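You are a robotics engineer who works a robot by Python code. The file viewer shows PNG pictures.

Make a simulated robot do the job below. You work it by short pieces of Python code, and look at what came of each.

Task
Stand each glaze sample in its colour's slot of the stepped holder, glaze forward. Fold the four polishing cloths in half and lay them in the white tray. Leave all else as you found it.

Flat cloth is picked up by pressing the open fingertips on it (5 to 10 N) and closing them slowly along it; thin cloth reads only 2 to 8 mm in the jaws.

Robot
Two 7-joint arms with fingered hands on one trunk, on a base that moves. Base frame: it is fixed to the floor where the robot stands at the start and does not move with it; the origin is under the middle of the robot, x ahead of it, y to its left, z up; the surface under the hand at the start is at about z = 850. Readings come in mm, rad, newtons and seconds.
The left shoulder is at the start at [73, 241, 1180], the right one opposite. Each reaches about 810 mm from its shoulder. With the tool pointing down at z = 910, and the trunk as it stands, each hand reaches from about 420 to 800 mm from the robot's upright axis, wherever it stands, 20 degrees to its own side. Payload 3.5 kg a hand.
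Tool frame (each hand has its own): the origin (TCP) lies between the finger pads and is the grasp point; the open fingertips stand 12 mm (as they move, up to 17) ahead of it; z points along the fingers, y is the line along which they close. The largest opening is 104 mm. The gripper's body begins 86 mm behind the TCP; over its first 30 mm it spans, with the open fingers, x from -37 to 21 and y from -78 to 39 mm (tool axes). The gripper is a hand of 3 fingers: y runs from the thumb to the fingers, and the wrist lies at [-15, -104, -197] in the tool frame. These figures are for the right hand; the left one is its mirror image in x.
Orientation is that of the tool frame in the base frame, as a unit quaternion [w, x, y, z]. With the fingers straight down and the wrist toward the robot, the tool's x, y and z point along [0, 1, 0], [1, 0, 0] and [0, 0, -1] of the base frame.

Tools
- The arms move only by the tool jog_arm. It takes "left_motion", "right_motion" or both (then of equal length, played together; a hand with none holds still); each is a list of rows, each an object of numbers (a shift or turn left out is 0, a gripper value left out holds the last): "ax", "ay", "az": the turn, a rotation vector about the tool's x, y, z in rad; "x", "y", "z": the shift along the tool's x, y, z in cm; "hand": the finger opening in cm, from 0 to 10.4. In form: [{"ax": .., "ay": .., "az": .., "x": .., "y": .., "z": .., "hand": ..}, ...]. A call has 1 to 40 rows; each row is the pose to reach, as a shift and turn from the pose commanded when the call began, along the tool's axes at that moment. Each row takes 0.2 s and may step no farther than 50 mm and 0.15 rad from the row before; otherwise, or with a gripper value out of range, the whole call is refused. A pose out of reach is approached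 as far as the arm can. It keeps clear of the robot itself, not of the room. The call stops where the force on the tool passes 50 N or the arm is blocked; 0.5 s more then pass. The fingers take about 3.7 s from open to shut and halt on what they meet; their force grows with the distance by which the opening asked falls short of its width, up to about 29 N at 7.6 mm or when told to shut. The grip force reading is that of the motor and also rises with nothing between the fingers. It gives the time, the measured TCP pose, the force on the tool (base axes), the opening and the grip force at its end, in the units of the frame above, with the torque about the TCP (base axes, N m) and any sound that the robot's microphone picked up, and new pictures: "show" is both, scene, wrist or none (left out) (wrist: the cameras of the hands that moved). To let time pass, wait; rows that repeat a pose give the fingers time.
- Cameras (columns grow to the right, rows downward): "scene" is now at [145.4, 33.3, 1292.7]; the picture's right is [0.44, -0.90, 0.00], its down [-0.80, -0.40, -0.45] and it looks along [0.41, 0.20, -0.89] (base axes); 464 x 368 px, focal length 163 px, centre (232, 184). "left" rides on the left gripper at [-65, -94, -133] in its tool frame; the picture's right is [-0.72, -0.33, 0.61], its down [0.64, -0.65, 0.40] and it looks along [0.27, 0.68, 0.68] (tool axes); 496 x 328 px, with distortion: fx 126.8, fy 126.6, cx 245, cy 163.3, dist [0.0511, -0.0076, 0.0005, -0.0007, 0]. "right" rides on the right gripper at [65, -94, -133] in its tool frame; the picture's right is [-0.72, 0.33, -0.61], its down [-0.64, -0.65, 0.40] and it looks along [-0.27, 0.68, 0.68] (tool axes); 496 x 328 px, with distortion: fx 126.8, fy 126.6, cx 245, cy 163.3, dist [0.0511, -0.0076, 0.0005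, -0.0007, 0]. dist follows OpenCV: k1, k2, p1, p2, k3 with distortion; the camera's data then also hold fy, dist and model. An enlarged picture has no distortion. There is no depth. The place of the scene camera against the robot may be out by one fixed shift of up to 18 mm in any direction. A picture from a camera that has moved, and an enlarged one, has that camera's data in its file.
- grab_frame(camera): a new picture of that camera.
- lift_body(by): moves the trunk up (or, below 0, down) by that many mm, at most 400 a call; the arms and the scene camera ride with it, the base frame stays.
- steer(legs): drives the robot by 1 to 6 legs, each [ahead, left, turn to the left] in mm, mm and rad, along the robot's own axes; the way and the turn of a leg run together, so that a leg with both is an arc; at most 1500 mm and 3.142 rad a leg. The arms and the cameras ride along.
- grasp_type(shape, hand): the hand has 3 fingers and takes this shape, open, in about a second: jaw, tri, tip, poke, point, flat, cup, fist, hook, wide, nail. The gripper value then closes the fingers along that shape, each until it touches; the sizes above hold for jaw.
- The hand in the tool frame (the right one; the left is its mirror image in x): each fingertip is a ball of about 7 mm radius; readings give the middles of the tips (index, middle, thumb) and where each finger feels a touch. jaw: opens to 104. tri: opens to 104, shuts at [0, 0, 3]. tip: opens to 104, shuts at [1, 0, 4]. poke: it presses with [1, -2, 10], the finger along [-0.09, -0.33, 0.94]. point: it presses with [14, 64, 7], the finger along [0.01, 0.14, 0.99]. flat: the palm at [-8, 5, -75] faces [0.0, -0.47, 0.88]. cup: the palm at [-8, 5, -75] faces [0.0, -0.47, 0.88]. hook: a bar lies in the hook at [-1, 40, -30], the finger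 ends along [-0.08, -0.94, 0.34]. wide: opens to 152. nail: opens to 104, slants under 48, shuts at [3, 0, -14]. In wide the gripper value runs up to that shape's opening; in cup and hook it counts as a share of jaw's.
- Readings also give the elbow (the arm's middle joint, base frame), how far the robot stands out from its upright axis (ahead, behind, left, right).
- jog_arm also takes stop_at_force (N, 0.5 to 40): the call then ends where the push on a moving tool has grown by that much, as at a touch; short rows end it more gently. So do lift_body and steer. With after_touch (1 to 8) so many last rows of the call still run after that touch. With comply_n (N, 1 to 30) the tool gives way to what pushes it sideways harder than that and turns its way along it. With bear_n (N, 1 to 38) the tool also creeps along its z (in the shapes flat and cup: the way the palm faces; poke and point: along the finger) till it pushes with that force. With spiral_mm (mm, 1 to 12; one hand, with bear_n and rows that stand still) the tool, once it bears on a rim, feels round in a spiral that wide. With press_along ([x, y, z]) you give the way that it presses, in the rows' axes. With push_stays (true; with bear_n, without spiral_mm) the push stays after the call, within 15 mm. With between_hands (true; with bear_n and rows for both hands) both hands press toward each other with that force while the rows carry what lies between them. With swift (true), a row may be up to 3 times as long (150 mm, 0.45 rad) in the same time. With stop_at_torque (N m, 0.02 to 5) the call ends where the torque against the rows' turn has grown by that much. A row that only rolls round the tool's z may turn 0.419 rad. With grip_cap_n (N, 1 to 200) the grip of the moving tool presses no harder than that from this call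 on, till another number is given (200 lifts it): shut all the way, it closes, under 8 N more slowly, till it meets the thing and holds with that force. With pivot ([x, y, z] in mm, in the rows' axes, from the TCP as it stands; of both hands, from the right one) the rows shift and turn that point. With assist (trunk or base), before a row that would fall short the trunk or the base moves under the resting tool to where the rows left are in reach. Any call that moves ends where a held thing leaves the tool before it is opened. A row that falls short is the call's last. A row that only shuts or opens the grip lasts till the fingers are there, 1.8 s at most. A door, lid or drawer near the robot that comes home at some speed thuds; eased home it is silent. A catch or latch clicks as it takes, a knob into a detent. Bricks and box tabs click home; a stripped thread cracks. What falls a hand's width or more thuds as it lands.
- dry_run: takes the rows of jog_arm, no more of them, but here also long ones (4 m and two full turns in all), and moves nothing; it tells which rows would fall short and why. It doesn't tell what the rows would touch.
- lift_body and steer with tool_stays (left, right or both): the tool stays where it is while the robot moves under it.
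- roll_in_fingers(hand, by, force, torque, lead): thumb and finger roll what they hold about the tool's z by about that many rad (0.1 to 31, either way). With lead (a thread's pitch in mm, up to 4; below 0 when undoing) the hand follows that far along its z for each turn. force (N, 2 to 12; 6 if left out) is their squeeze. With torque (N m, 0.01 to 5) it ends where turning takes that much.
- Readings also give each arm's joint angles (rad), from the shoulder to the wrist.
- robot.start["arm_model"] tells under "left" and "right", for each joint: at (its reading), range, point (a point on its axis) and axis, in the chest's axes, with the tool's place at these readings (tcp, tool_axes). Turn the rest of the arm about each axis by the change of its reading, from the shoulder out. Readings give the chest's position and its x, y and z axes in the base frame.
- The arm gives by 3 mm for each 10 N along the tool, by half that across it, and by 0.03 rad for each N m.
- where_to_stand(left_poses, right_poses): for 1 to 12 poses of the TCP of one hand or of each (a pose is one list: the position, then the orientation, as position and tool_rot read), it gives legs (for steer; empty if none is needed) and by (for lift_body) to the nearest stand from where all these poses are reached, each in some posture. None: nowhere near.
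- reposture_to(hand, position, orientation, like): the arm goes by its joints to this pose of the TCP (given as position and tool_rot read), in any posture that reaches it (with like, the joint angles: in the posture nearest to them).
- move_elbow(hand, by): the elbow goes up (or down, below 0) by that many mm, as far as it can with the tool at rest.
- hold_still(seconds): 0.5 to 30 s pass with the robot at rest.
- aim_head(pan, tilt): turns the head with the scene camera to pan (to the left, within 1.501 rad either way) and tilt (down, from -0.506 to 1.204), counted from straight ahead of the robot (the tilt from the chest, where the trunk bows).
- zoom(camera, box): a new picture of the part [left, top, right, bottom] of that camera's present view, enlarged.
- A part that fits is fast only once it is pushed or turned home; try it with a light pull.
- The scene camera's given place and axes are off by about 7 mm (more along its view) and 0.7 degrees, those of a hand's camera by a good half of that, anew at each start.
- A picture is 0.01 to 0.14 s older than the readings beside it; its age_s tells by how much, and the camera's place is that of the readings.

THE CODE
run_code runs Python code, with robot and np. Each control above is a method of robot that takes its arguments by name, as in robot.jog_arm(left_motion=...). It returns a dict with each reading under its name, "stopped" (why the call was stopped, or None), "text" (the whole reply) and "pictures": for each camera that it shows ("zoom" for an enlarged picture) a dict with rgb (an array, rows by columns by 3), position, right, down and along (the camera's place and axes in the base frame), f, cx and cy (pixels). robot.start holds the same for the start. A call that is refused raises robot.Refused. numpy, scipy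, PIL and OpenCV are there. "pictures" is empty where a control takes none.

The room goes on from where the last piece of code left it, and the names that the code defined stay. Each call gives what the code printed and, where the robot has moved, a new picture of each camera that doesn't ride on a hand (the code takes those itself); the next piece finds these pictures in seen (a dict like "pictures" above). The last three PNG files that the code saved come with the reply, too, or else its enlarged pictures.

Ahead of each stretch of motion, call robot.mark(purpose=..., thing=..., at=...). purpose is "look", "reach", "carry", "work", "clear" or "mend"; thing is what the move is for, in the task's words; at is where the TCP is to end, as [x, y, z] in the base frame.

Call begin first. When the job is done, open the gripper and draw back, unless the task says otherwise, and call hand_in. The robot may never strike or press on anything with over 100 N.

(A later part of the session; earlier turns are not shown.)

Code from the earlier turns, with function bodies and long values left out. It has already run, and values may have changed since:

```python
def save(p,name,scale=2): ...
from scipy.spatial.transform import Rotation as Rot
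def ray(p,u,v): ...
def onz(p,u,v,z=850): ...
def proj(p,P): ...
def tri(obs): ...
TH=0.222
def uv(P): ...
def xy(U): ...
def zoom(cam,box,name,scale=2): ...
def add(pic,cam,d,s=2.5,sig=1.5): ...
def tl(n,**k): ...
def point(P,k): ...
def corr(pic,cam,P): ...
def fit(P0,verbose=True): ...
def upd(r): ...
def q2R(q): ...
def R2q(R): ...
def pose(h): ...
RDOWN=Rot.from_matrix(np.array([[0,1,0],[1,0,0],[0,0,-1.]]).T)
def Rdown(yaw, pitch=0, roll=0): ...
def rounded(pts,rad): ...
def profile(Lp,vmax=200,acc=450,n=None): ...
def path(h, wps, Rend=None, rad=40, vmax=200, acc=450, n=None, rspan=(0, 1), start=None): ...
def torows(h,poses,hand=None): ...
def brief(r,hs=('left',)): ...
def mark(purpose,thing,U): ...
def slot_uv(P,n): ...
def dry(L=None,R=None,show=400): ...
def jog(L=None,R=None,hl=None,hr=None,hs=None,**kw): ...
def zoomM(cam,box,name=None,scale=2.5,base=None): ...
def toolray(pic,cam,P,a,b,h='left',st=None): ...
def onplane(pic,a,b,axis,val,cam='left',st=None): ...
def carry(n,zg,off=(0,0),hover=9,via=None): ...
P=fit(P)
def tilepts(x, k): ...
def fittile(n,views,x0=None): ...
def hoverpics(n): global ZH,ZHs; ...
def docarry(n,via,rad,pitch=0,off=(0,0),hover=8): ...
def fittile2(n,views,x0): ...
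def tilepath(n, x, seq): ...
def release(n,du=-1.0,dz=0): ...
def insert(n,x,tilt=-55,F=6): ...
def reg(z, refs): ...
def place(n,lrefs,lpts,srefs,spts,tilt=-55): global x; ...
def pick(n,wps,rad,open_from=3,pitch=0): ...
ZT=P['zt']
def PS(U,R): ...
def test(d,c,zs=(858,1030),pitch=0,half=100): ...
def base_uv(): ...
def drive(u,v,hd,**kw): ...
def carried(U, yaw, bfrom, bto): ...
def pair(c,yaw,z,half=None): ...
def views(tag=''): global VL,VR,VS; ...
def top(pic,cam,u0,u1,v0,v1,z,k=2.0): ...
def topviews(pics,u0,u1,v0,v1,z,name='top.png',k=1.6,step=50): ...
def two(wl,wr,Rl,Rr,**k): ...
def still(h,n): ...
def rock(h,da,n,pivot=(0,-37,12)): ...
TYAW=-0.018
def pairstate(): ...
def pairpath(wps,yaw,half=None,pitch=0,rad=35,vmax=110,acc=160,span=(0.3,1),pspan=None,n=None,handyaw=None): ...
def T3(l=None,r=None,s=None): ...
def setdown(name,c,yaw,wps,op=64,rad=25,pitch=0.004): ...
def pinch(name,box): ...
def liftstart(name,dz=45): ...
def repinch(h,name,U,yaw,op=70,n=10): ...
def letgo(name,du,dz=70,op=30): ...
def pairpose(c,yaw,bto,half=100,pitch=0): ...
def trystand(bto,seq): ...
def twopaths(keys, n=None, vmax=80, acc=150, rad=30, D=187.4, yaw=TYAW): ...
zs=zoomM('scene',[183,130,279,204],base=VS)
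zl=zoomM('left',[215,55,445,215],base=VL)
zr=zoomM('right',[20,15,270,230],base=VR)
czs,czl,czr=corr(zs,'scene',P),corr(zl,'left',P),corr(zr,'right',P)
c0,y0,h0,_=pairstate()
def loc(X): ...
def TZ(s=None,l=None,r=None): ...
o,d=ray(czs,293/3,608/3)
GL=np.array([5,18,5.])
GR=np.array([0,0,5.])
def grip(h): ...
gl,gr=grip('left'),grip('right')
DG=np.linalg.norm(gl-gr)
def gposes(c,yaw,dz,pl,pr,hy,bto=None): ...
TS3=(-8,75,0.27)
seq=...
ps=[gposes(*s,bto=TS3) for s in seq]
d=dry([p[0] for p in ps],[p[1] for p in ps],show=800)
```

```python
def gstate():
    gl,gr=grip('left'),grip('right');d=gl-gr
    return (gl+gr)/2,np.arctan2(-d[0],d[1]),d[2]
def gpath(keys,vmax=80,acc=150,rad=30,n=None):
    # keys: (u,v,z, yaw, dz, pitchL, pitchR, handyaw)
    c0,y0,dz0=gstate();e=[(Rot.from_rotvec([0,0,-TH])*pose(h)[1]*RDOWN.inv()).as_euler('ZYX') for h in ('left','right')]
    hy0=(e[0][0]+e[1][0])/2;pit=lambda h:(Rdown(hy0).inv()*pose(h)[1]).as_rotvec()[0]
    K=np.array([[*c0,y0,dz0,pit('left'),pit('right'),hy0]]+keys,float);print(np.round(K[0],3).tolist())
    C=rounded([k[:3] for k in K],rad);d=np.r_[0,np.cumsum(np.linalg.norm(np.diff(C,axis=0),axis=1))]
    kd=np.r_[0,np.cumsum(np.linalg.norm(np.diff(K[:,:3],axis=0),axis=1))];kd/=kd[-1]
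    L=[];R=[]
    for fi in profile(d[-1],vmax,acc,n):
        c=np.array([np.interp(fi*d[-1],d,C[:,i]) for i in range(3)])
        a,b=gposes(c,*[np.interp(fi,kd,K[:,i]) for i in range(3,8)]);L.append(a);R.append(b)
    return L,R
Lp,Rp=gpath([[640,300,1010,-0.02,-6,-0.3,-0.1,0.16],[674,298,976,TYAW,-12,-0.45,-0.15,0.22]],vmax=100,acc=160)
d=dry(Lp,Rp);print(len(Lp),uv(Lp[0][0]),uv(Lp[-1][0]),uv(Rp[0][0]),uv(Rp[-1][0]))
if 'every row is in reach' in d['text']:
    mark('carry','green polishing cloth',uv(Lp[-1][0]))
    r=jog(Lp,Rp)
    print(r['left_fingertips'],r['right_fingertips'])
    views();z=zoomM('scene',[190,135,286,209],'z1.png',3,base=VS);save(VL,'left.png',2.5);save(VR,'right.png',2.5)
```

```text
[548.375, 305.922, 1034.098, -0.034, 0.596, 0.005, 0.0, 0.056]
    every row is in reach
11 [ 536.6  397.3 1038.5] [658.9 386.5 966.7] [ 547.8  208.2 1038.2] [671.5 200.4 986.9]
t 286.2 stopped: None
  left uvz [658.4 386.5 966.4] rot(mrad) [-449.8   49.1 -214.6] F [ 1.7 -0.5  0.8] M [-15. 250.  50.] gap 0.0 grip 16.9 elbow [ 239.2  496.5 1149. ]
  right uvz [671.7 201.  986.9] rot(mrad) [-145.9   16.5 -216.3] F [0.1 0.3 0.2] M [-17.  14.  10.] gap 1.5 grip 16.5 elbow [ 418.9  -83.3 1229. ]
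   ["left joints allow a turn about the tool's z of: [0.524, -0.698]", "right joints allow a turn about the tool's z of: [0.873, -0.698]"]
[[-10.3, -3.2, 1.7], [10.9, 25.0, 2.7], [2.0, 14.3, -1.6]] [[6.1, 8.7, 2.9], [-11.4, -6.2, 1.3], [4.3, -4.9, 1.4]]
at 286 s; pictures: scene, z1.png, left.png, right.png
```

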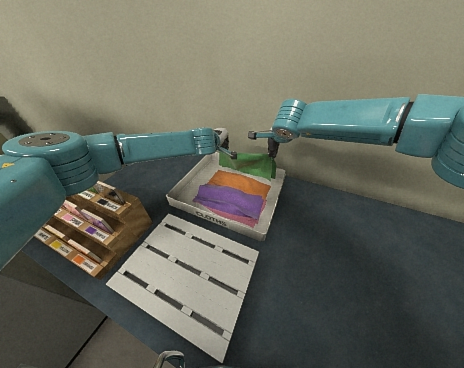

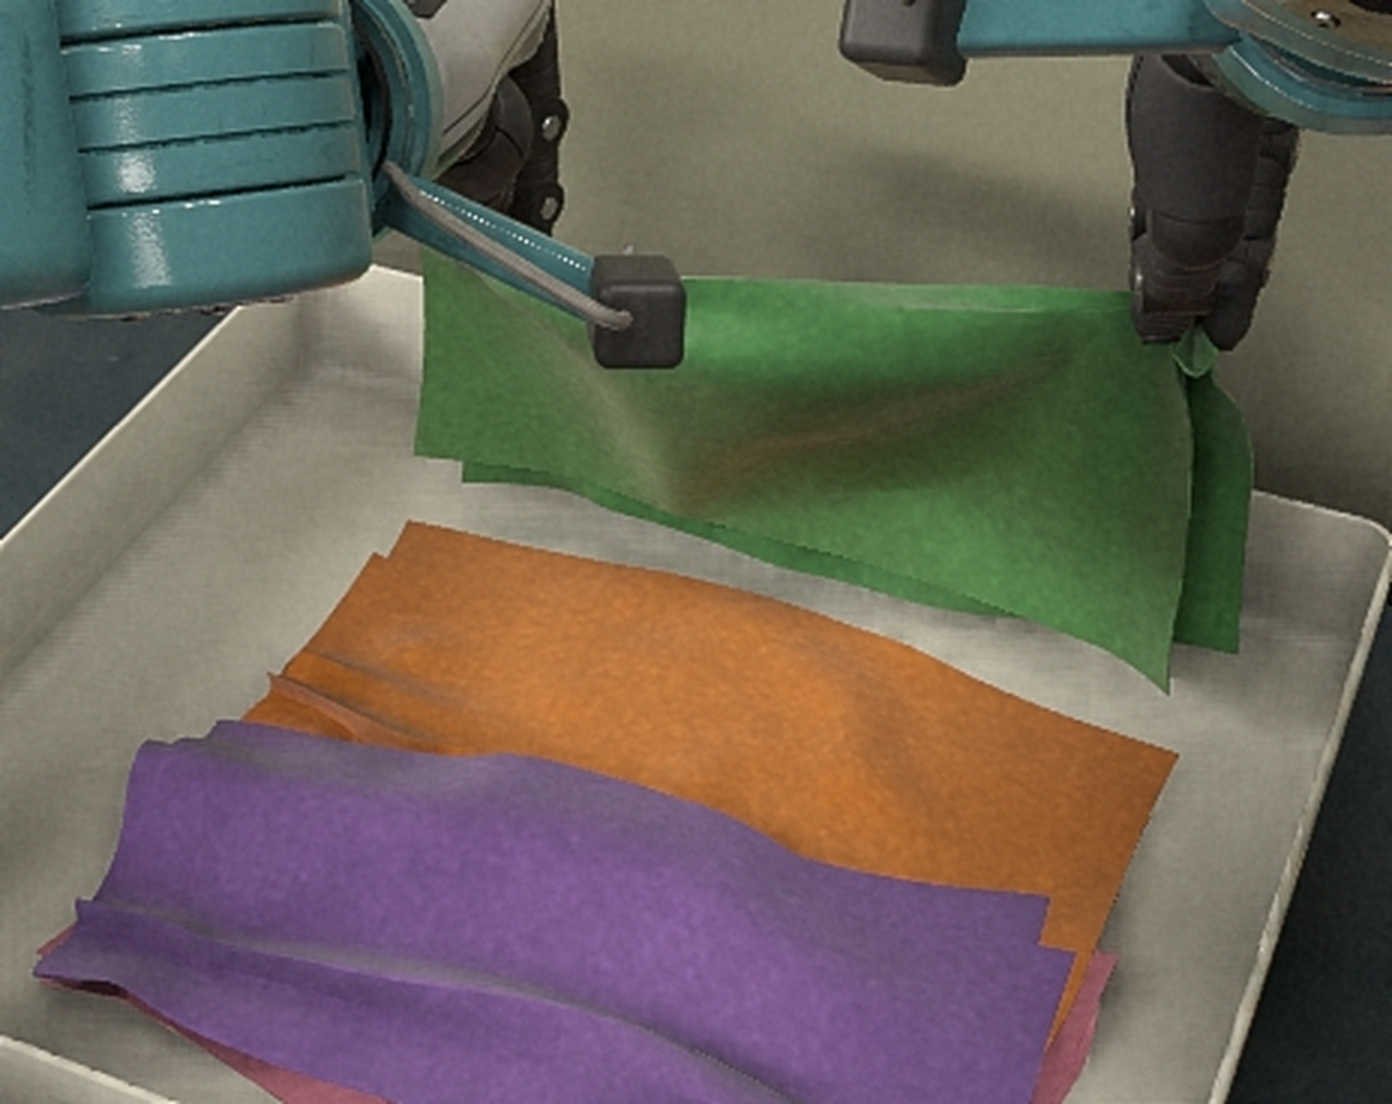

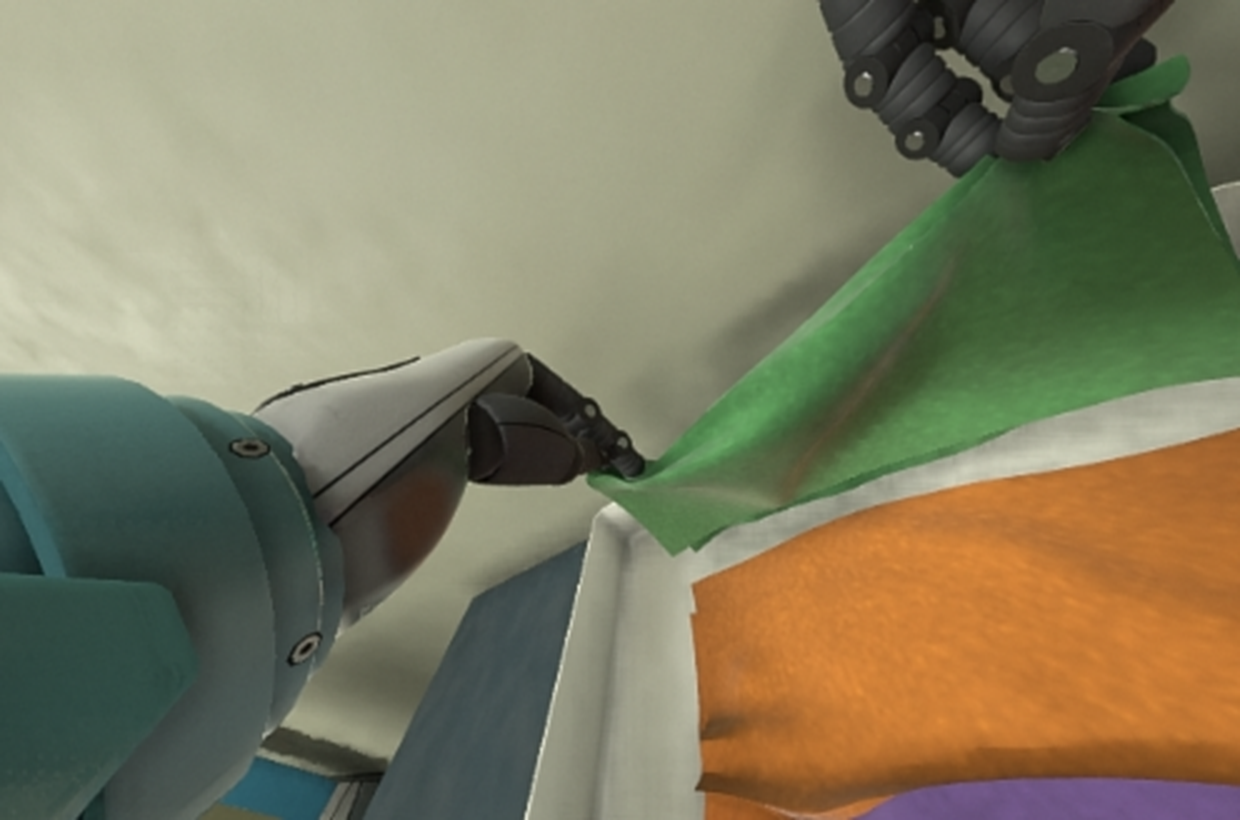

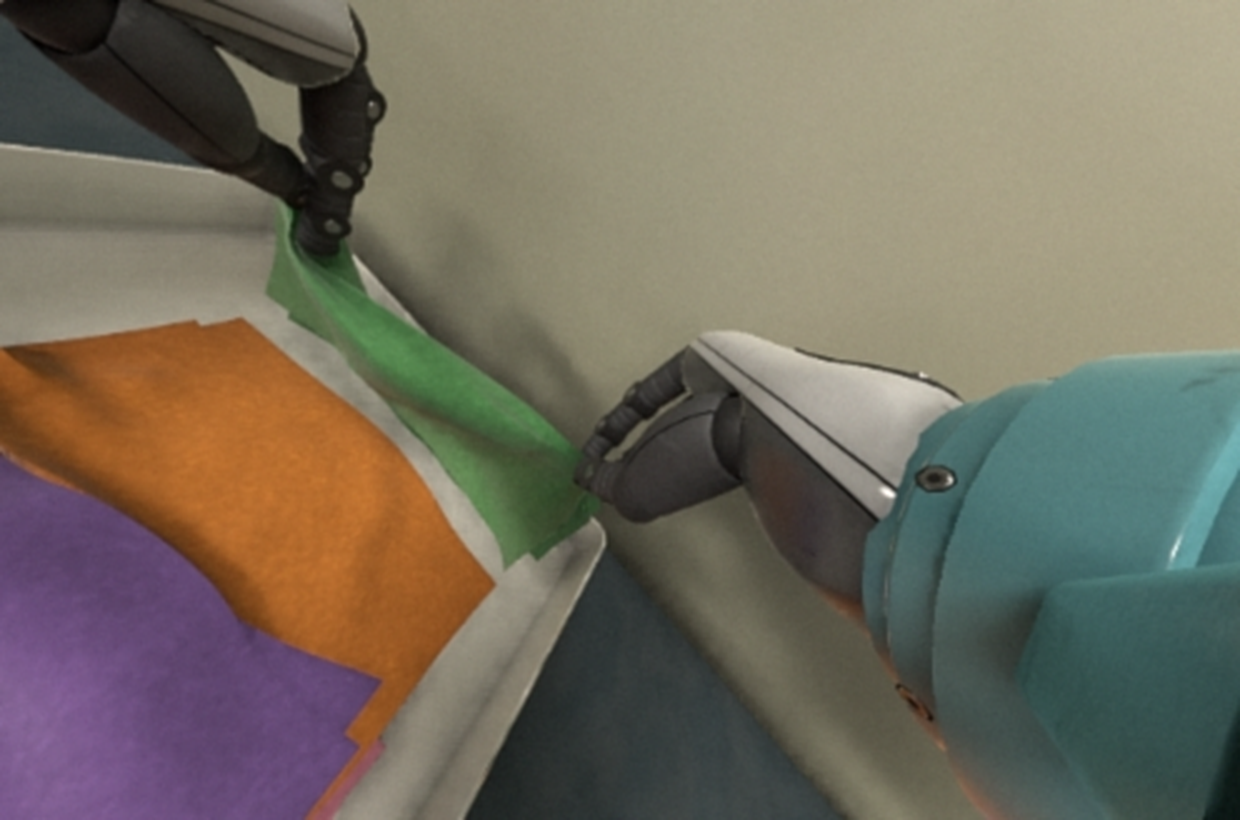

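```python
cl,cr,cs=corr(VL,'left',P),corr(VR,'right',P),corr(VS,'scene',P);czs=corr(z,'scene',P)
def TM(s=None,l=None,r=None):
    obs=[(c,q[0]/k,q[1]/k) for c,q,k in ((czs,s,3),(cl,l,2.5),(cr,r,2.5)) if q is not None]
    X,e=tri(obs);return uv(X),e
print('near left',TM((414,456),(673,555),(266,292)))
print('far left',TM((463,482),(695,551),(289,317)))
print('near right',TM((1169,693),None,(504,570)))
print('far right',TM((1239,653),None,(537,560)))
print('orange far left',TM((409,521),(692,584),(243,318)),'far right',TM((1178,755),None,(496,584)))
print('purple left',TM((220,721),None,None) if 0 else '', 'right',TM((1048,898),None,(381,681)))
mark('carry','green polishing cloth',uv(pose('left')[0]))
r=upd(robot.move_elbow(hand='left',by=80));brief(r,('left',))
```

```text
near left (array([676.1, 428. , 866.5]), [1.8, 1.3, 1.1])
far left (array([679. , 413.1, 858.7]), [2.0, 1.3, 0.8])
near right (array([656.8, 183. , 869. ]), [1.0, 1.0])
far right (array([676.6, 168.4, 873. ]), [1.1, 1.1])
orange far left (array([661.8, 423.4, 851.3]), [1.1, 1.1, 0.2]) far right (array([655.5, 176.5, 848.7]), [0.9, 0.9])
purple left  right (array([584. , 195.2, 852.5]), [0.9, 0.9])
t 287.6 stopped: None
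  left uvz [658.5 386.3 966.2] rot(mrad) [-448.3   47.8 -214.6] F [ 1.9 -0.3  0.3] M [ -5. 206.  40.] gap 0.0 grip 17.0 elbow [ 254.8  470.4 1225. ]
at 288 s; pictures: scene
```

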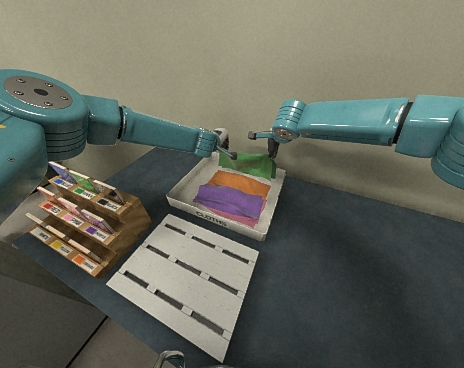

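```python
Lp,Rp=gpath([[650,299,967,TYAW,-5,-0.45,-0.15,0.22],[600,299,947,TYAW,-3,-0.45,-0.15,0.22],[562,299,913,TYAW,0,-0.38,-0.15,0.21],[540,299,888,TYAW,4,-0.32,-0.12,0.2]],vmax=70,acc=140)
d=dry(Lp,Rp);print(len(Lp))
if 'every row is in reach' in d['text']:
    mark('work','green polishing cloth',uv(Lp[-1][0]))
    r=jog(Lp,Rp)
    print(r['left_fingertips'],r['right_fingertips'])
    views();topviews([(VS,'scene'),(VL,'left'),(VR,'right')],390,740,120,510,ZT+10,k=1.4)
```

```text
[673.957, 298.109, 975.787, -0.015, -12.534, -0.45, -0.147, 0.218]
    every row is in reach
15
t 291.2 stopped: None
  left uvz [524.1 387.8 889.2] rot(mrad) [-318.3   30.4 -199.2] F [ 1.5 -0.8  0. ] M [ 35. 156.  70.] gap 0.0 grip 16.8 elbow [ 201.7  543.9 1193. ]
  right uvz [537.6 200.5 890.7] rot(mrad) [-128.1   10.  -204.8] F [0.1 0.8 0.5] M [-66.  25. -20.] gap 1.5 grip 17.2 elbow [ 422.7  -89.3 1200. ]
   ["left joints allow a turn about the tool's z of: [6.283, -2.443]", "right joints allow a turn about the tool's z of: [1.745, -1.047]"]
[[-10.3, -3.2, 1.7], [10.9, 25.0, 2.7], [2.0, 14.3, -1.6]] [[6.1, 8.7, 2.9], [-11.4, -6.2, 1.3], [4.3, -4.9, 1.4]]
at 291 s; pictures: scene, left.png, right.png, top.png
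```

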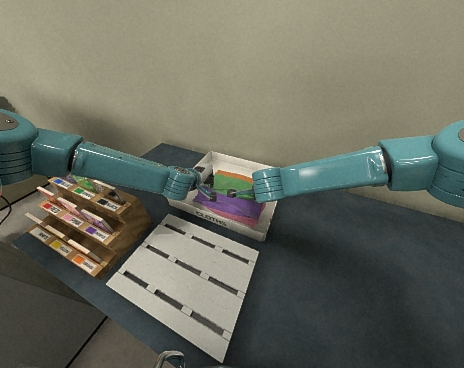

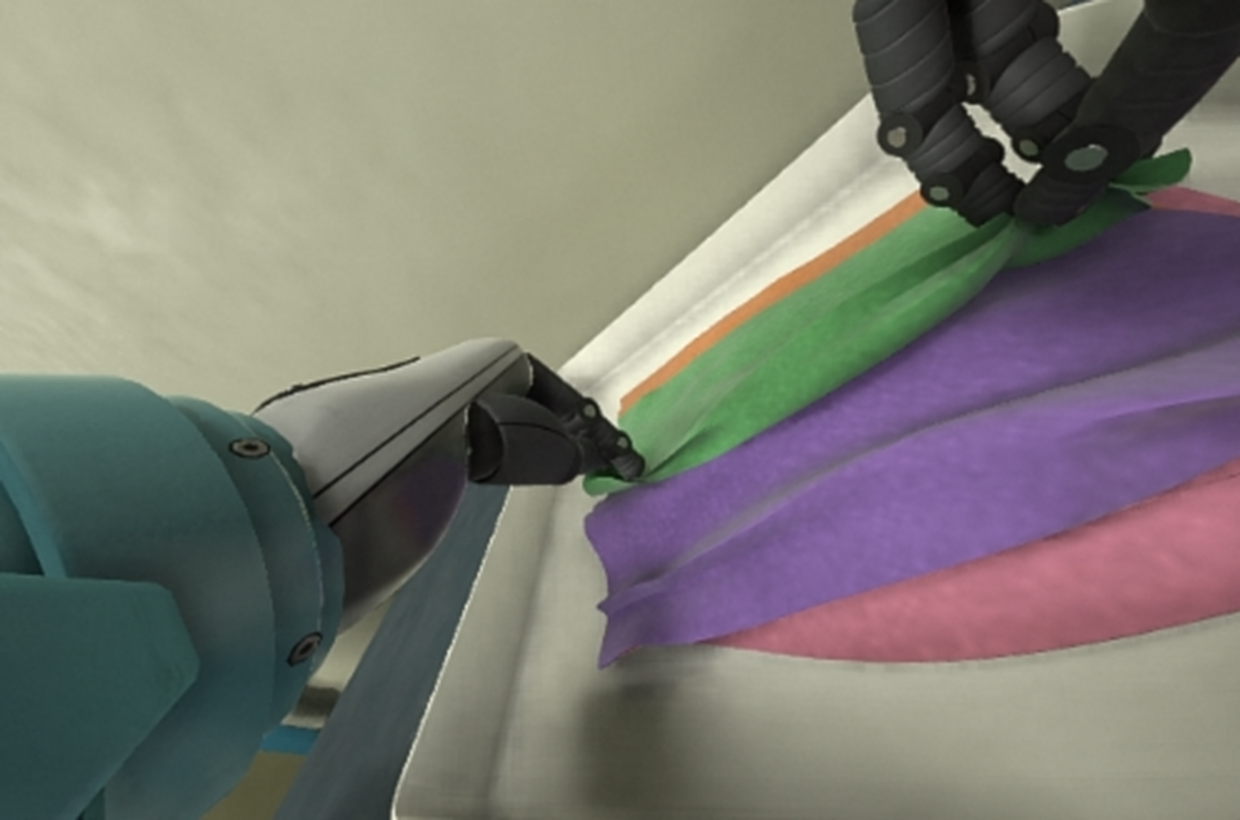

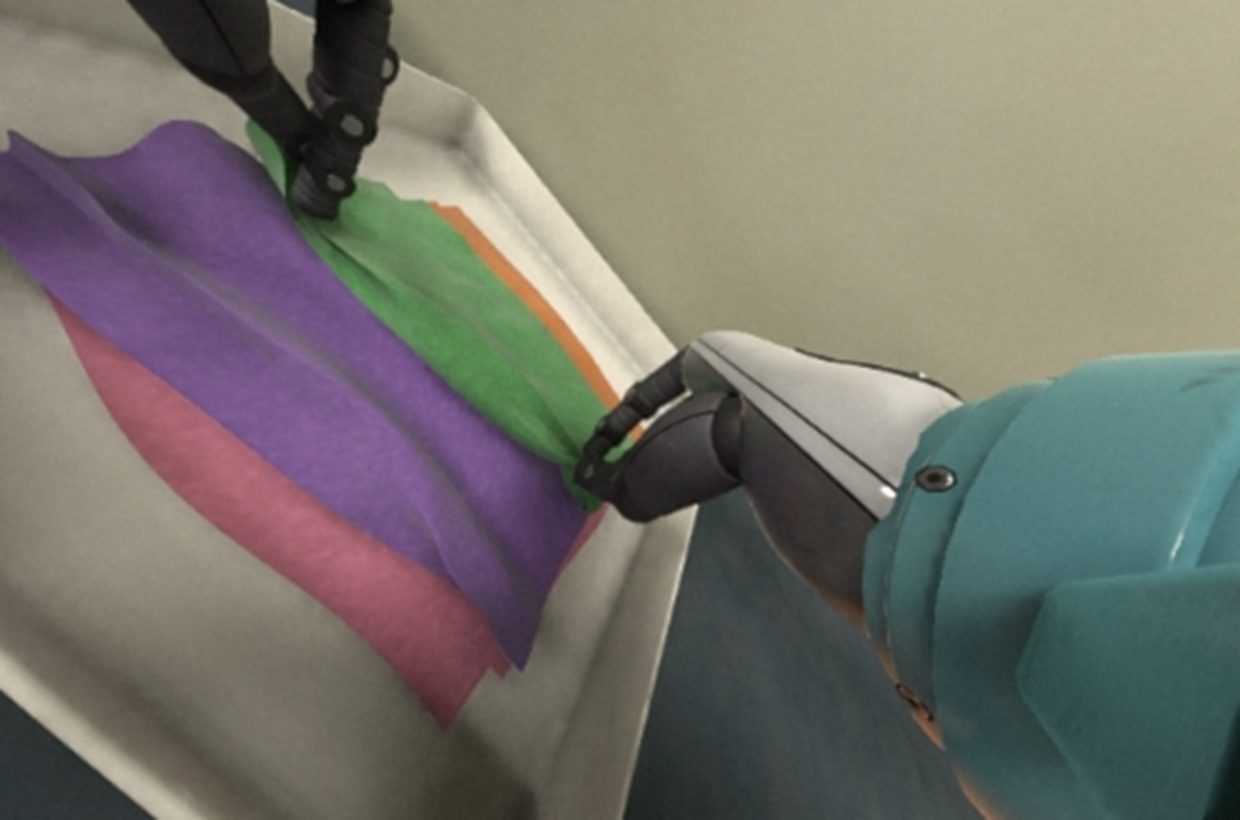

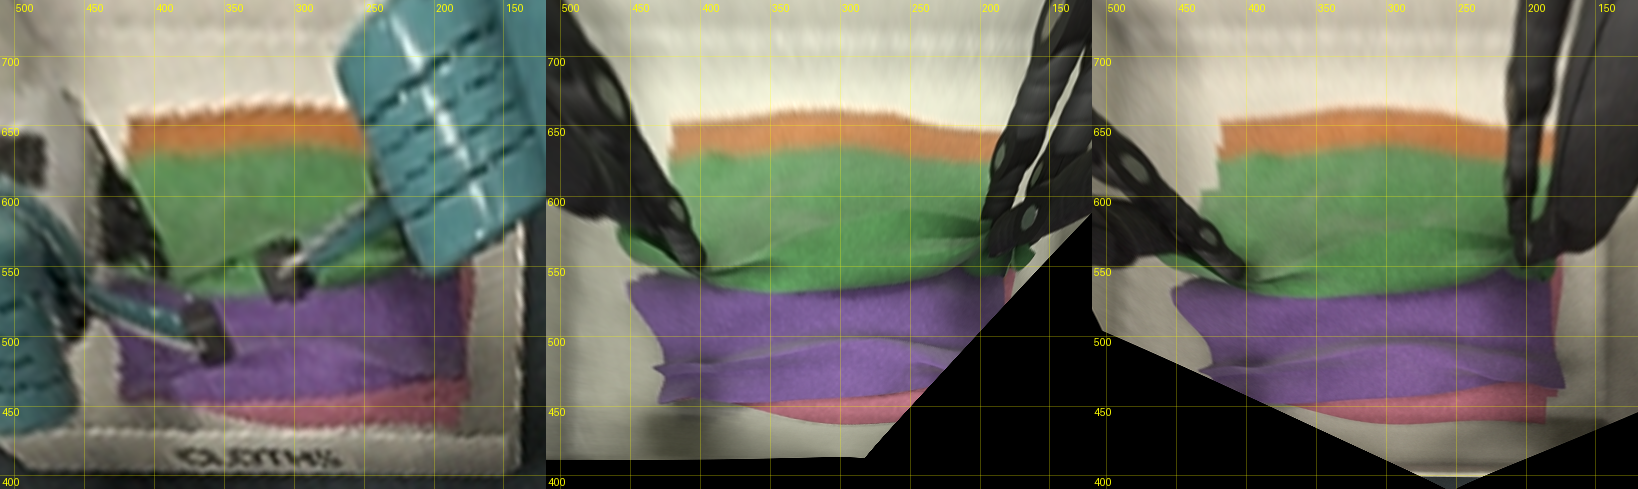

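```python
r=letgo('green',-3,dz=85,op=30)
z=zoomM('scene',[178,150,282,230],'z1.png',2.8,base=VS)
topviews([(VS,'scene'),(VL,'left'),(VR,'right')],390,740,120,510,ZT+10,k=1.4)
save(VL,'left.png',2.5)
```

```text
t 295.1 stopped: None
  left uvz [518.4 388.1 974. ] rot(mrad) [-318.3   30.4 -199.2] F [0.8 0.5 0.8] M [-86. 163. -50.] gap 59.7 grip 0.0 elbow [ 181.1  552.7 1247. ]
  right uvz [532.  200.2 975.6] rot(mrad) [-129.7   11.2 -204.7] F [0.3 0.6 0.3] M [-71.  47. -20.] gap 58.5 grip 0.1 elbow [ 416.5 -103.2 1254. ]
   ["left joints allow a turn about the tool's z of: [0.698, -2.094]", "right joints allow a turn about the tool's z of: [1.745, -0.873]"]
at 295 s; pictures: scene, z1.png, top.png, left.png
```

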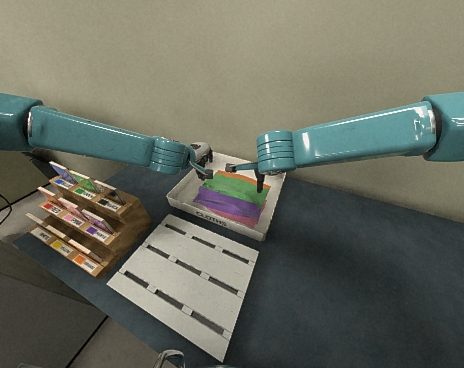

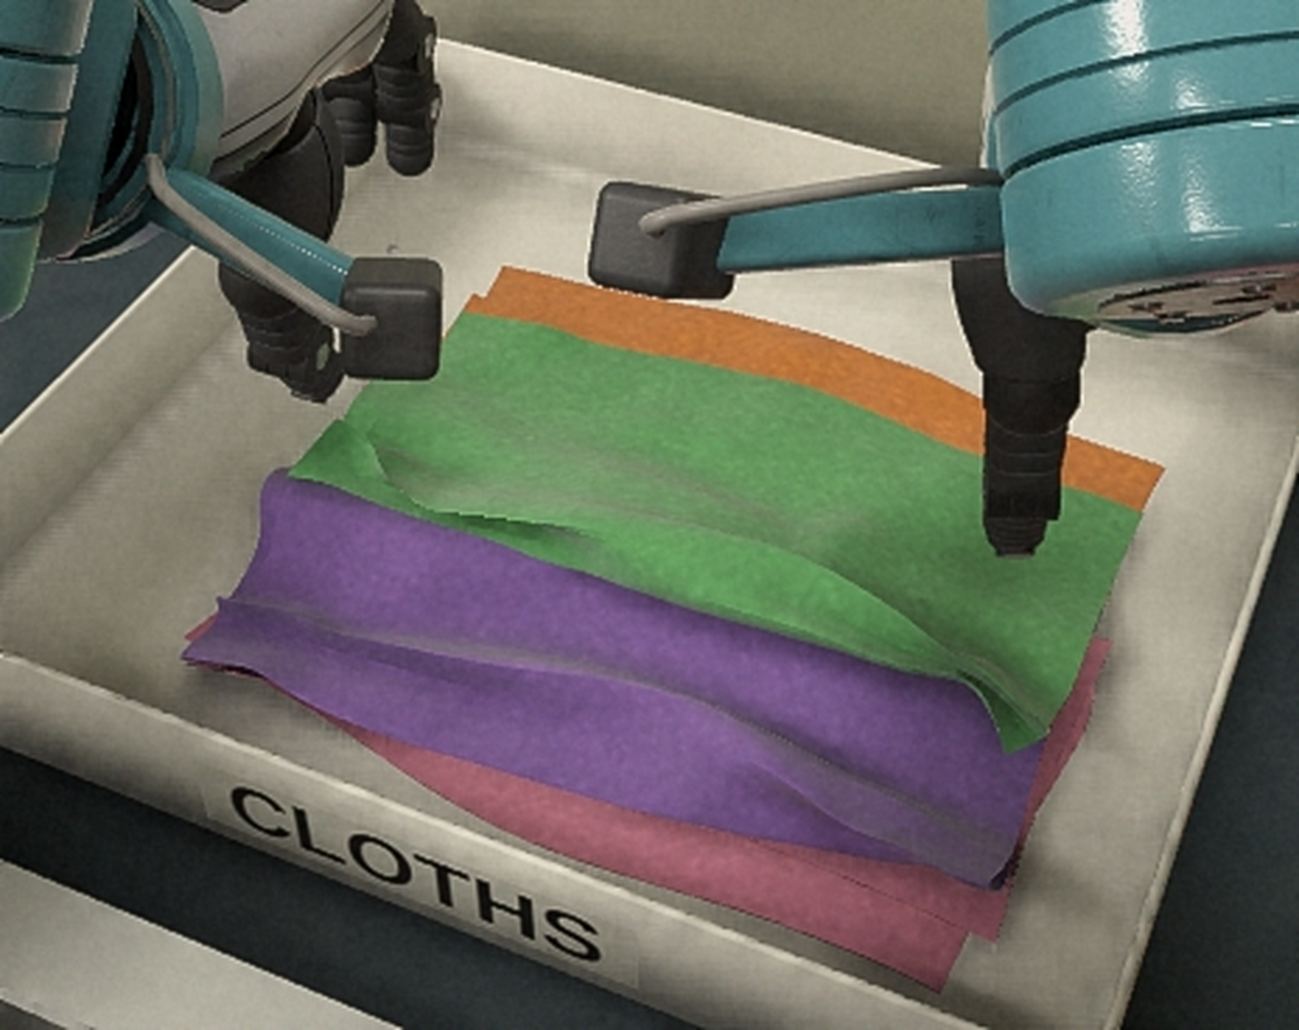

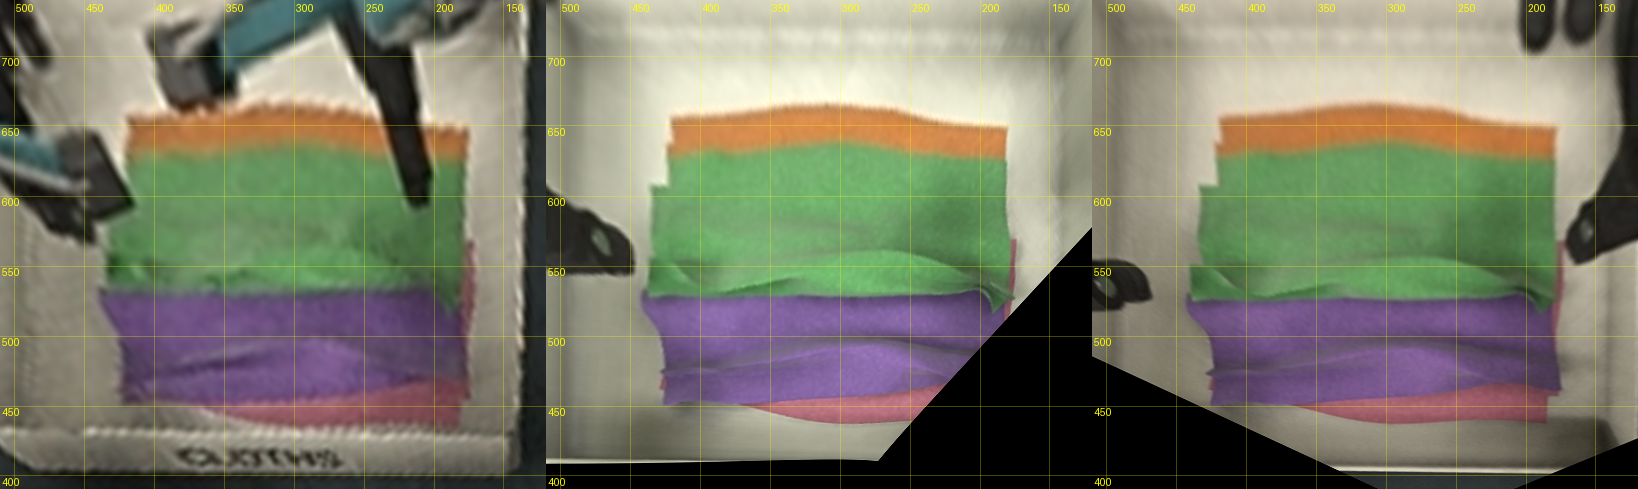

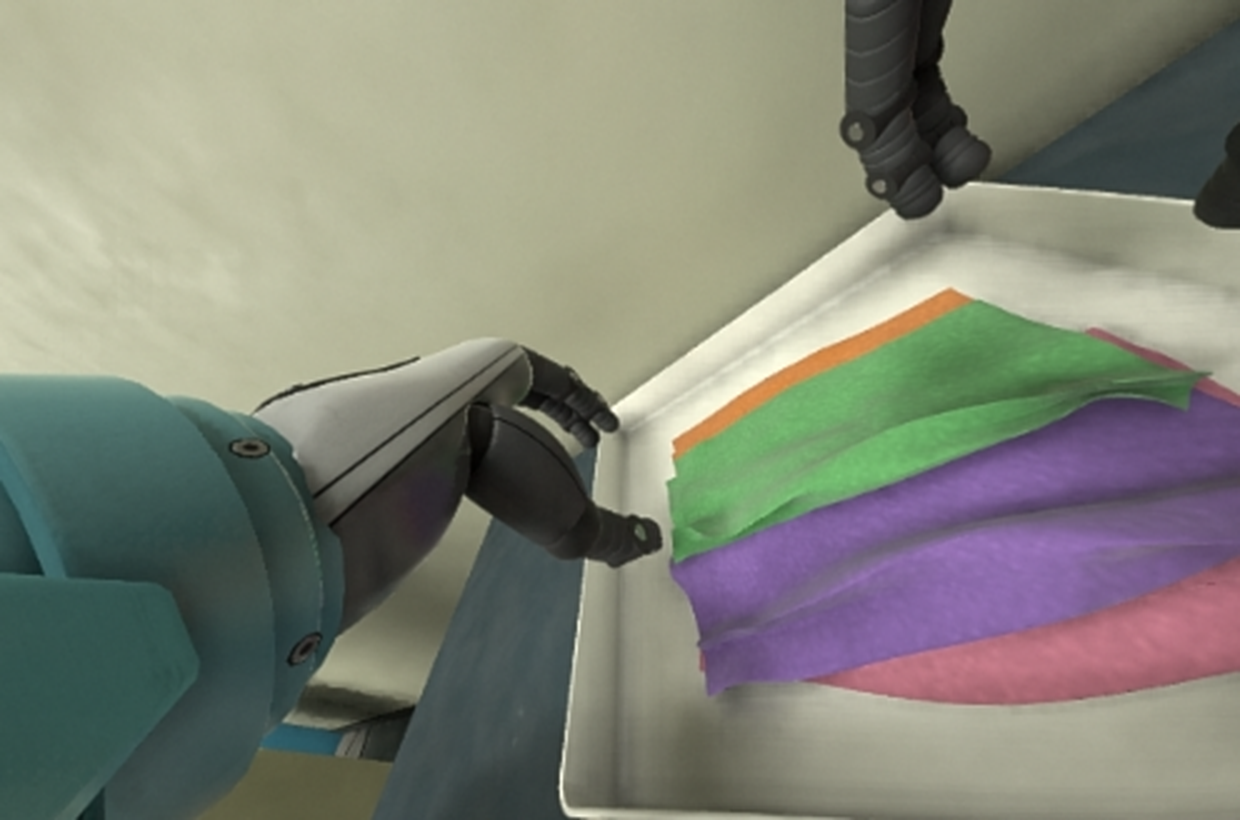

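```python
Lp=path('left',[[505,385,1020],[440,365,1070]],Rend=Rdown(0.1,-0.1),rad=40,vmax=150,acc=250,n=8)
Rp=path('right',[[520,180,1020],[470,70,1070]],Rend=Rdown(0.15,-0.1),rad=40,vmax=150,acc=250,n=8)
d=dry(Lp,Rp)
if 'every row is in reach' in d['text']:
    mark('clear','polishing cloths',uv(Lp[-1][0]))
    r=jog(Lp,Rp,hl=100,hr=100)
    views()
    z=zoomM('scene',[15,150,165,285],'z1.png',3,base=VS)
    z=zoomM('scene',[160,145,292,245],'z2.png',2.8,base=VS)
    save(VS,'scene.png',2.5)
```

```text
every row is in reach
t 297.1 stopped: None
  left uvz [ 439.9  364.  1070.3] rot(mrad) [ -98.8    4.7 -106.6] F [0.3 0.3 0.7] M [-68. 108. -30.] gap 97.3 grip 0.0 elbow [ 124.2  559.4 1323. ]
  right uvz [ 470.    70.  1070.1] rot(mrad) [ -92.2    9.7 -146.6] F [ 0.4 -0.1  0.5] M [ 0. 92. 30.] gap 97.3 grip 0.1 elbow [ 380.5 -235.6 1313. ]
   ["left joints allow a turn about the tool's z of: [3.665, -2.443]", "right joints allow a turn about the tool's z of: [5.061, -1.047]"]
at 297 s; pictures: scene, z1.png, z2.png, scene.png
```

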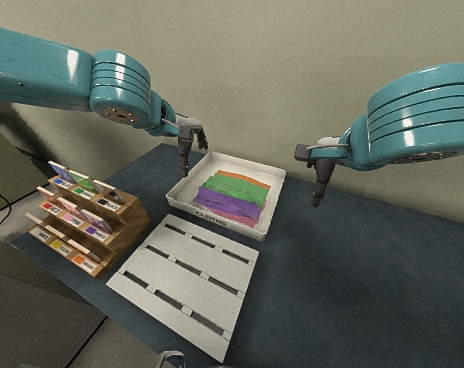

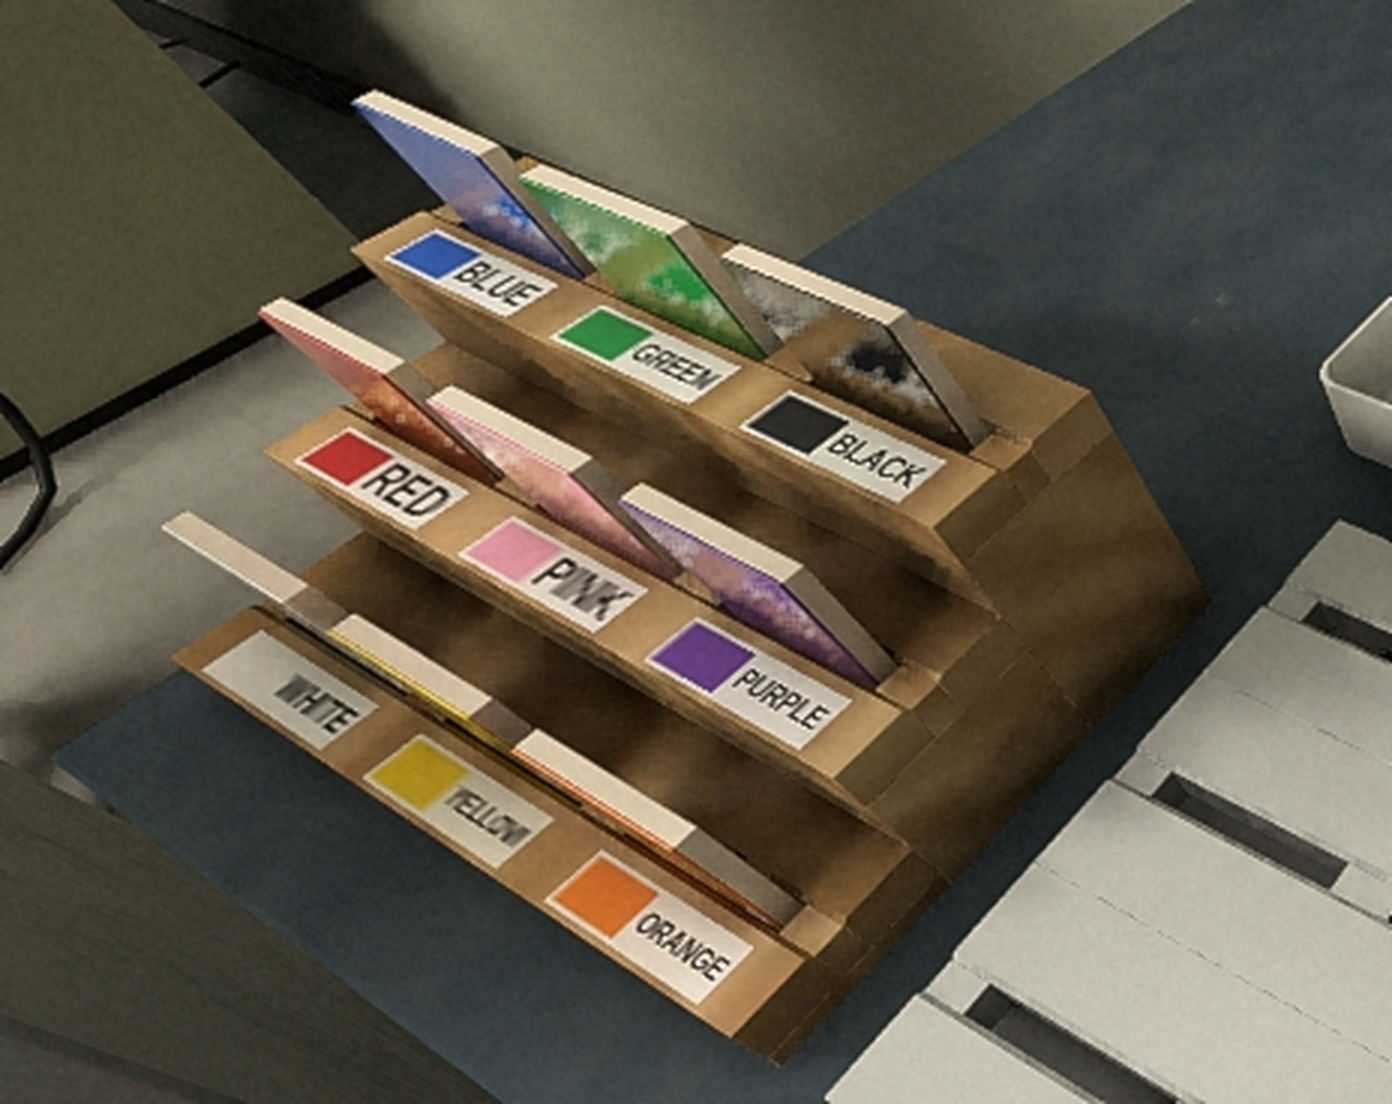

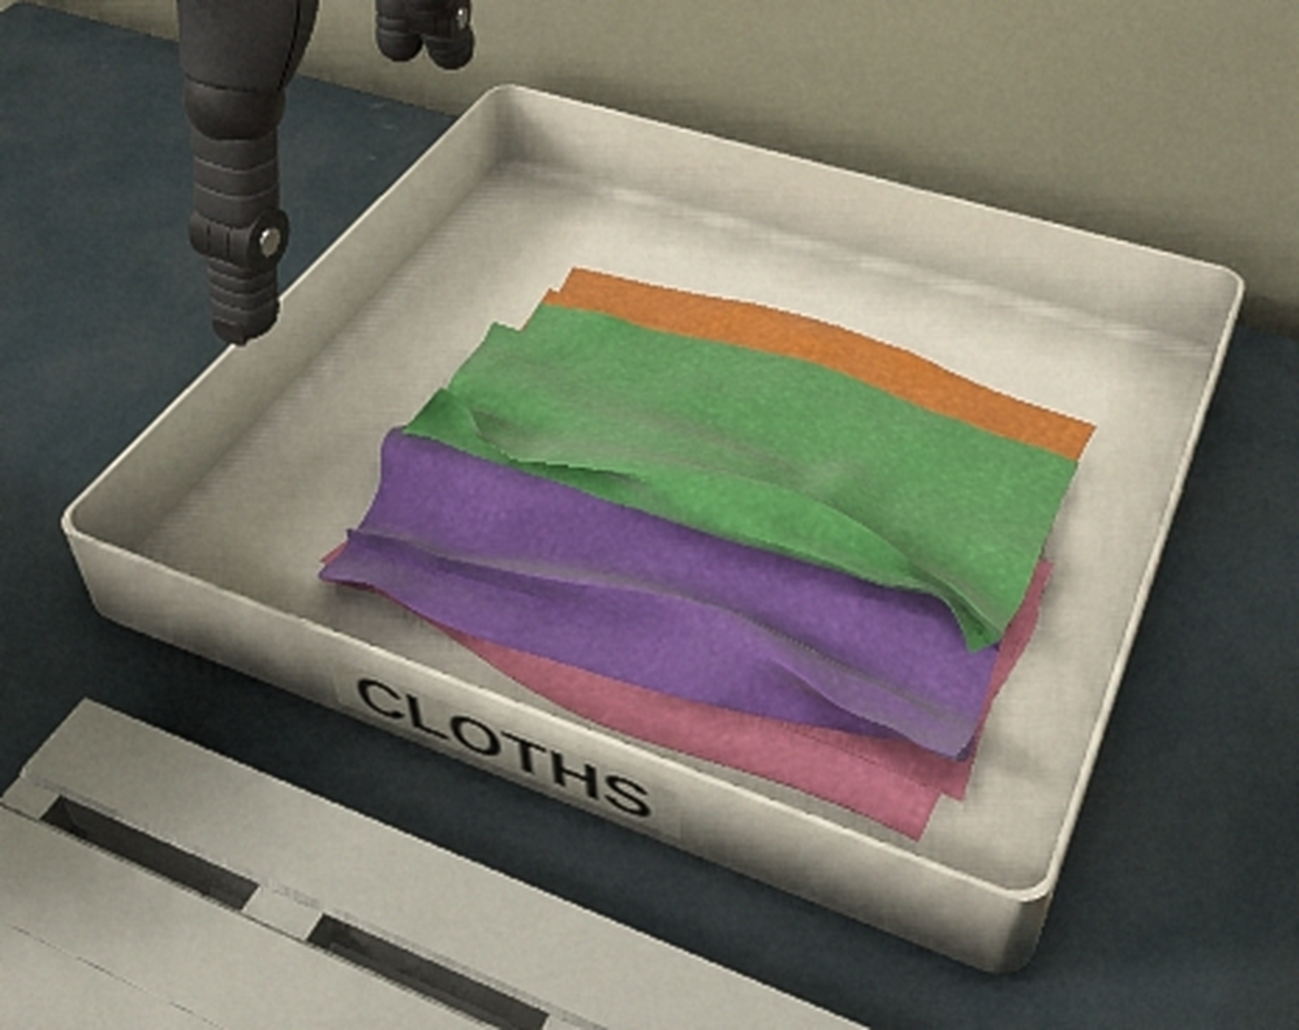

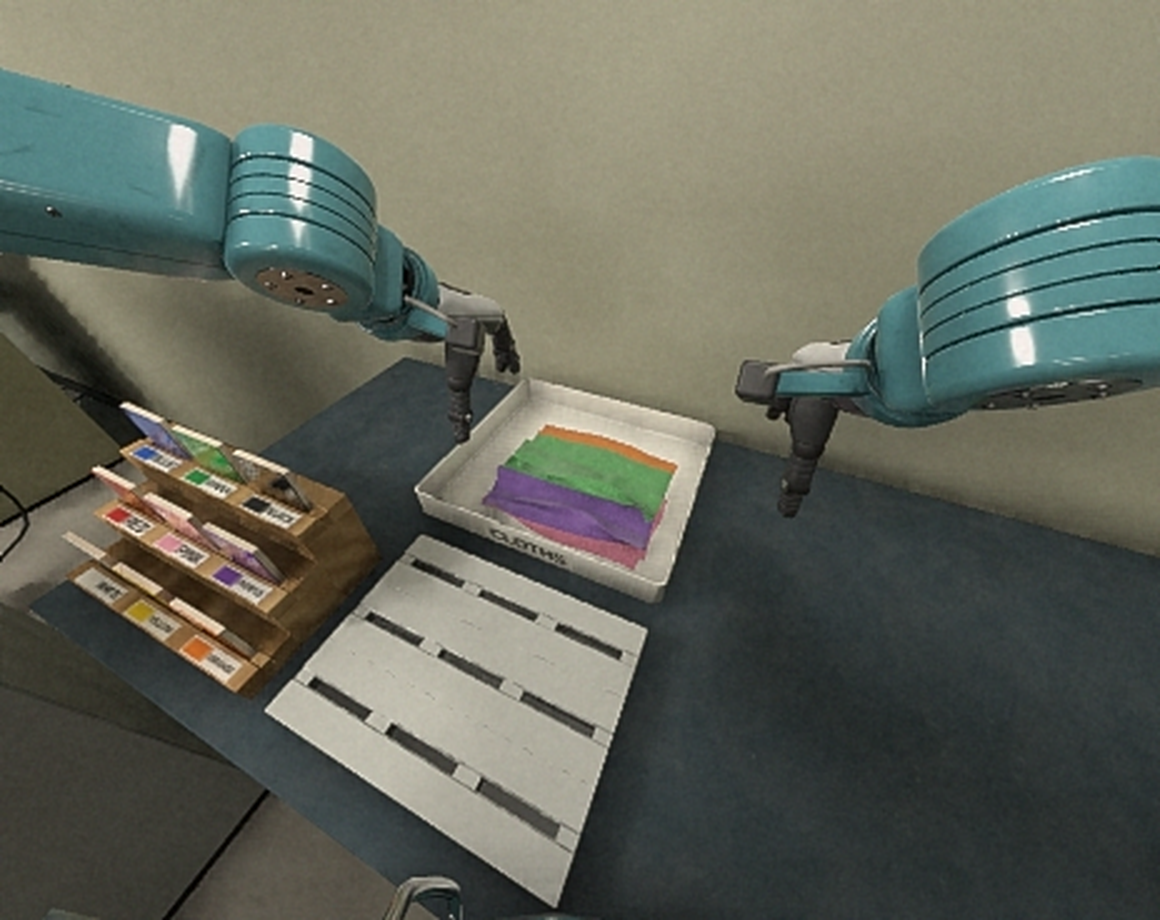

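Request:
hand_in()

```text
Handed in.
```

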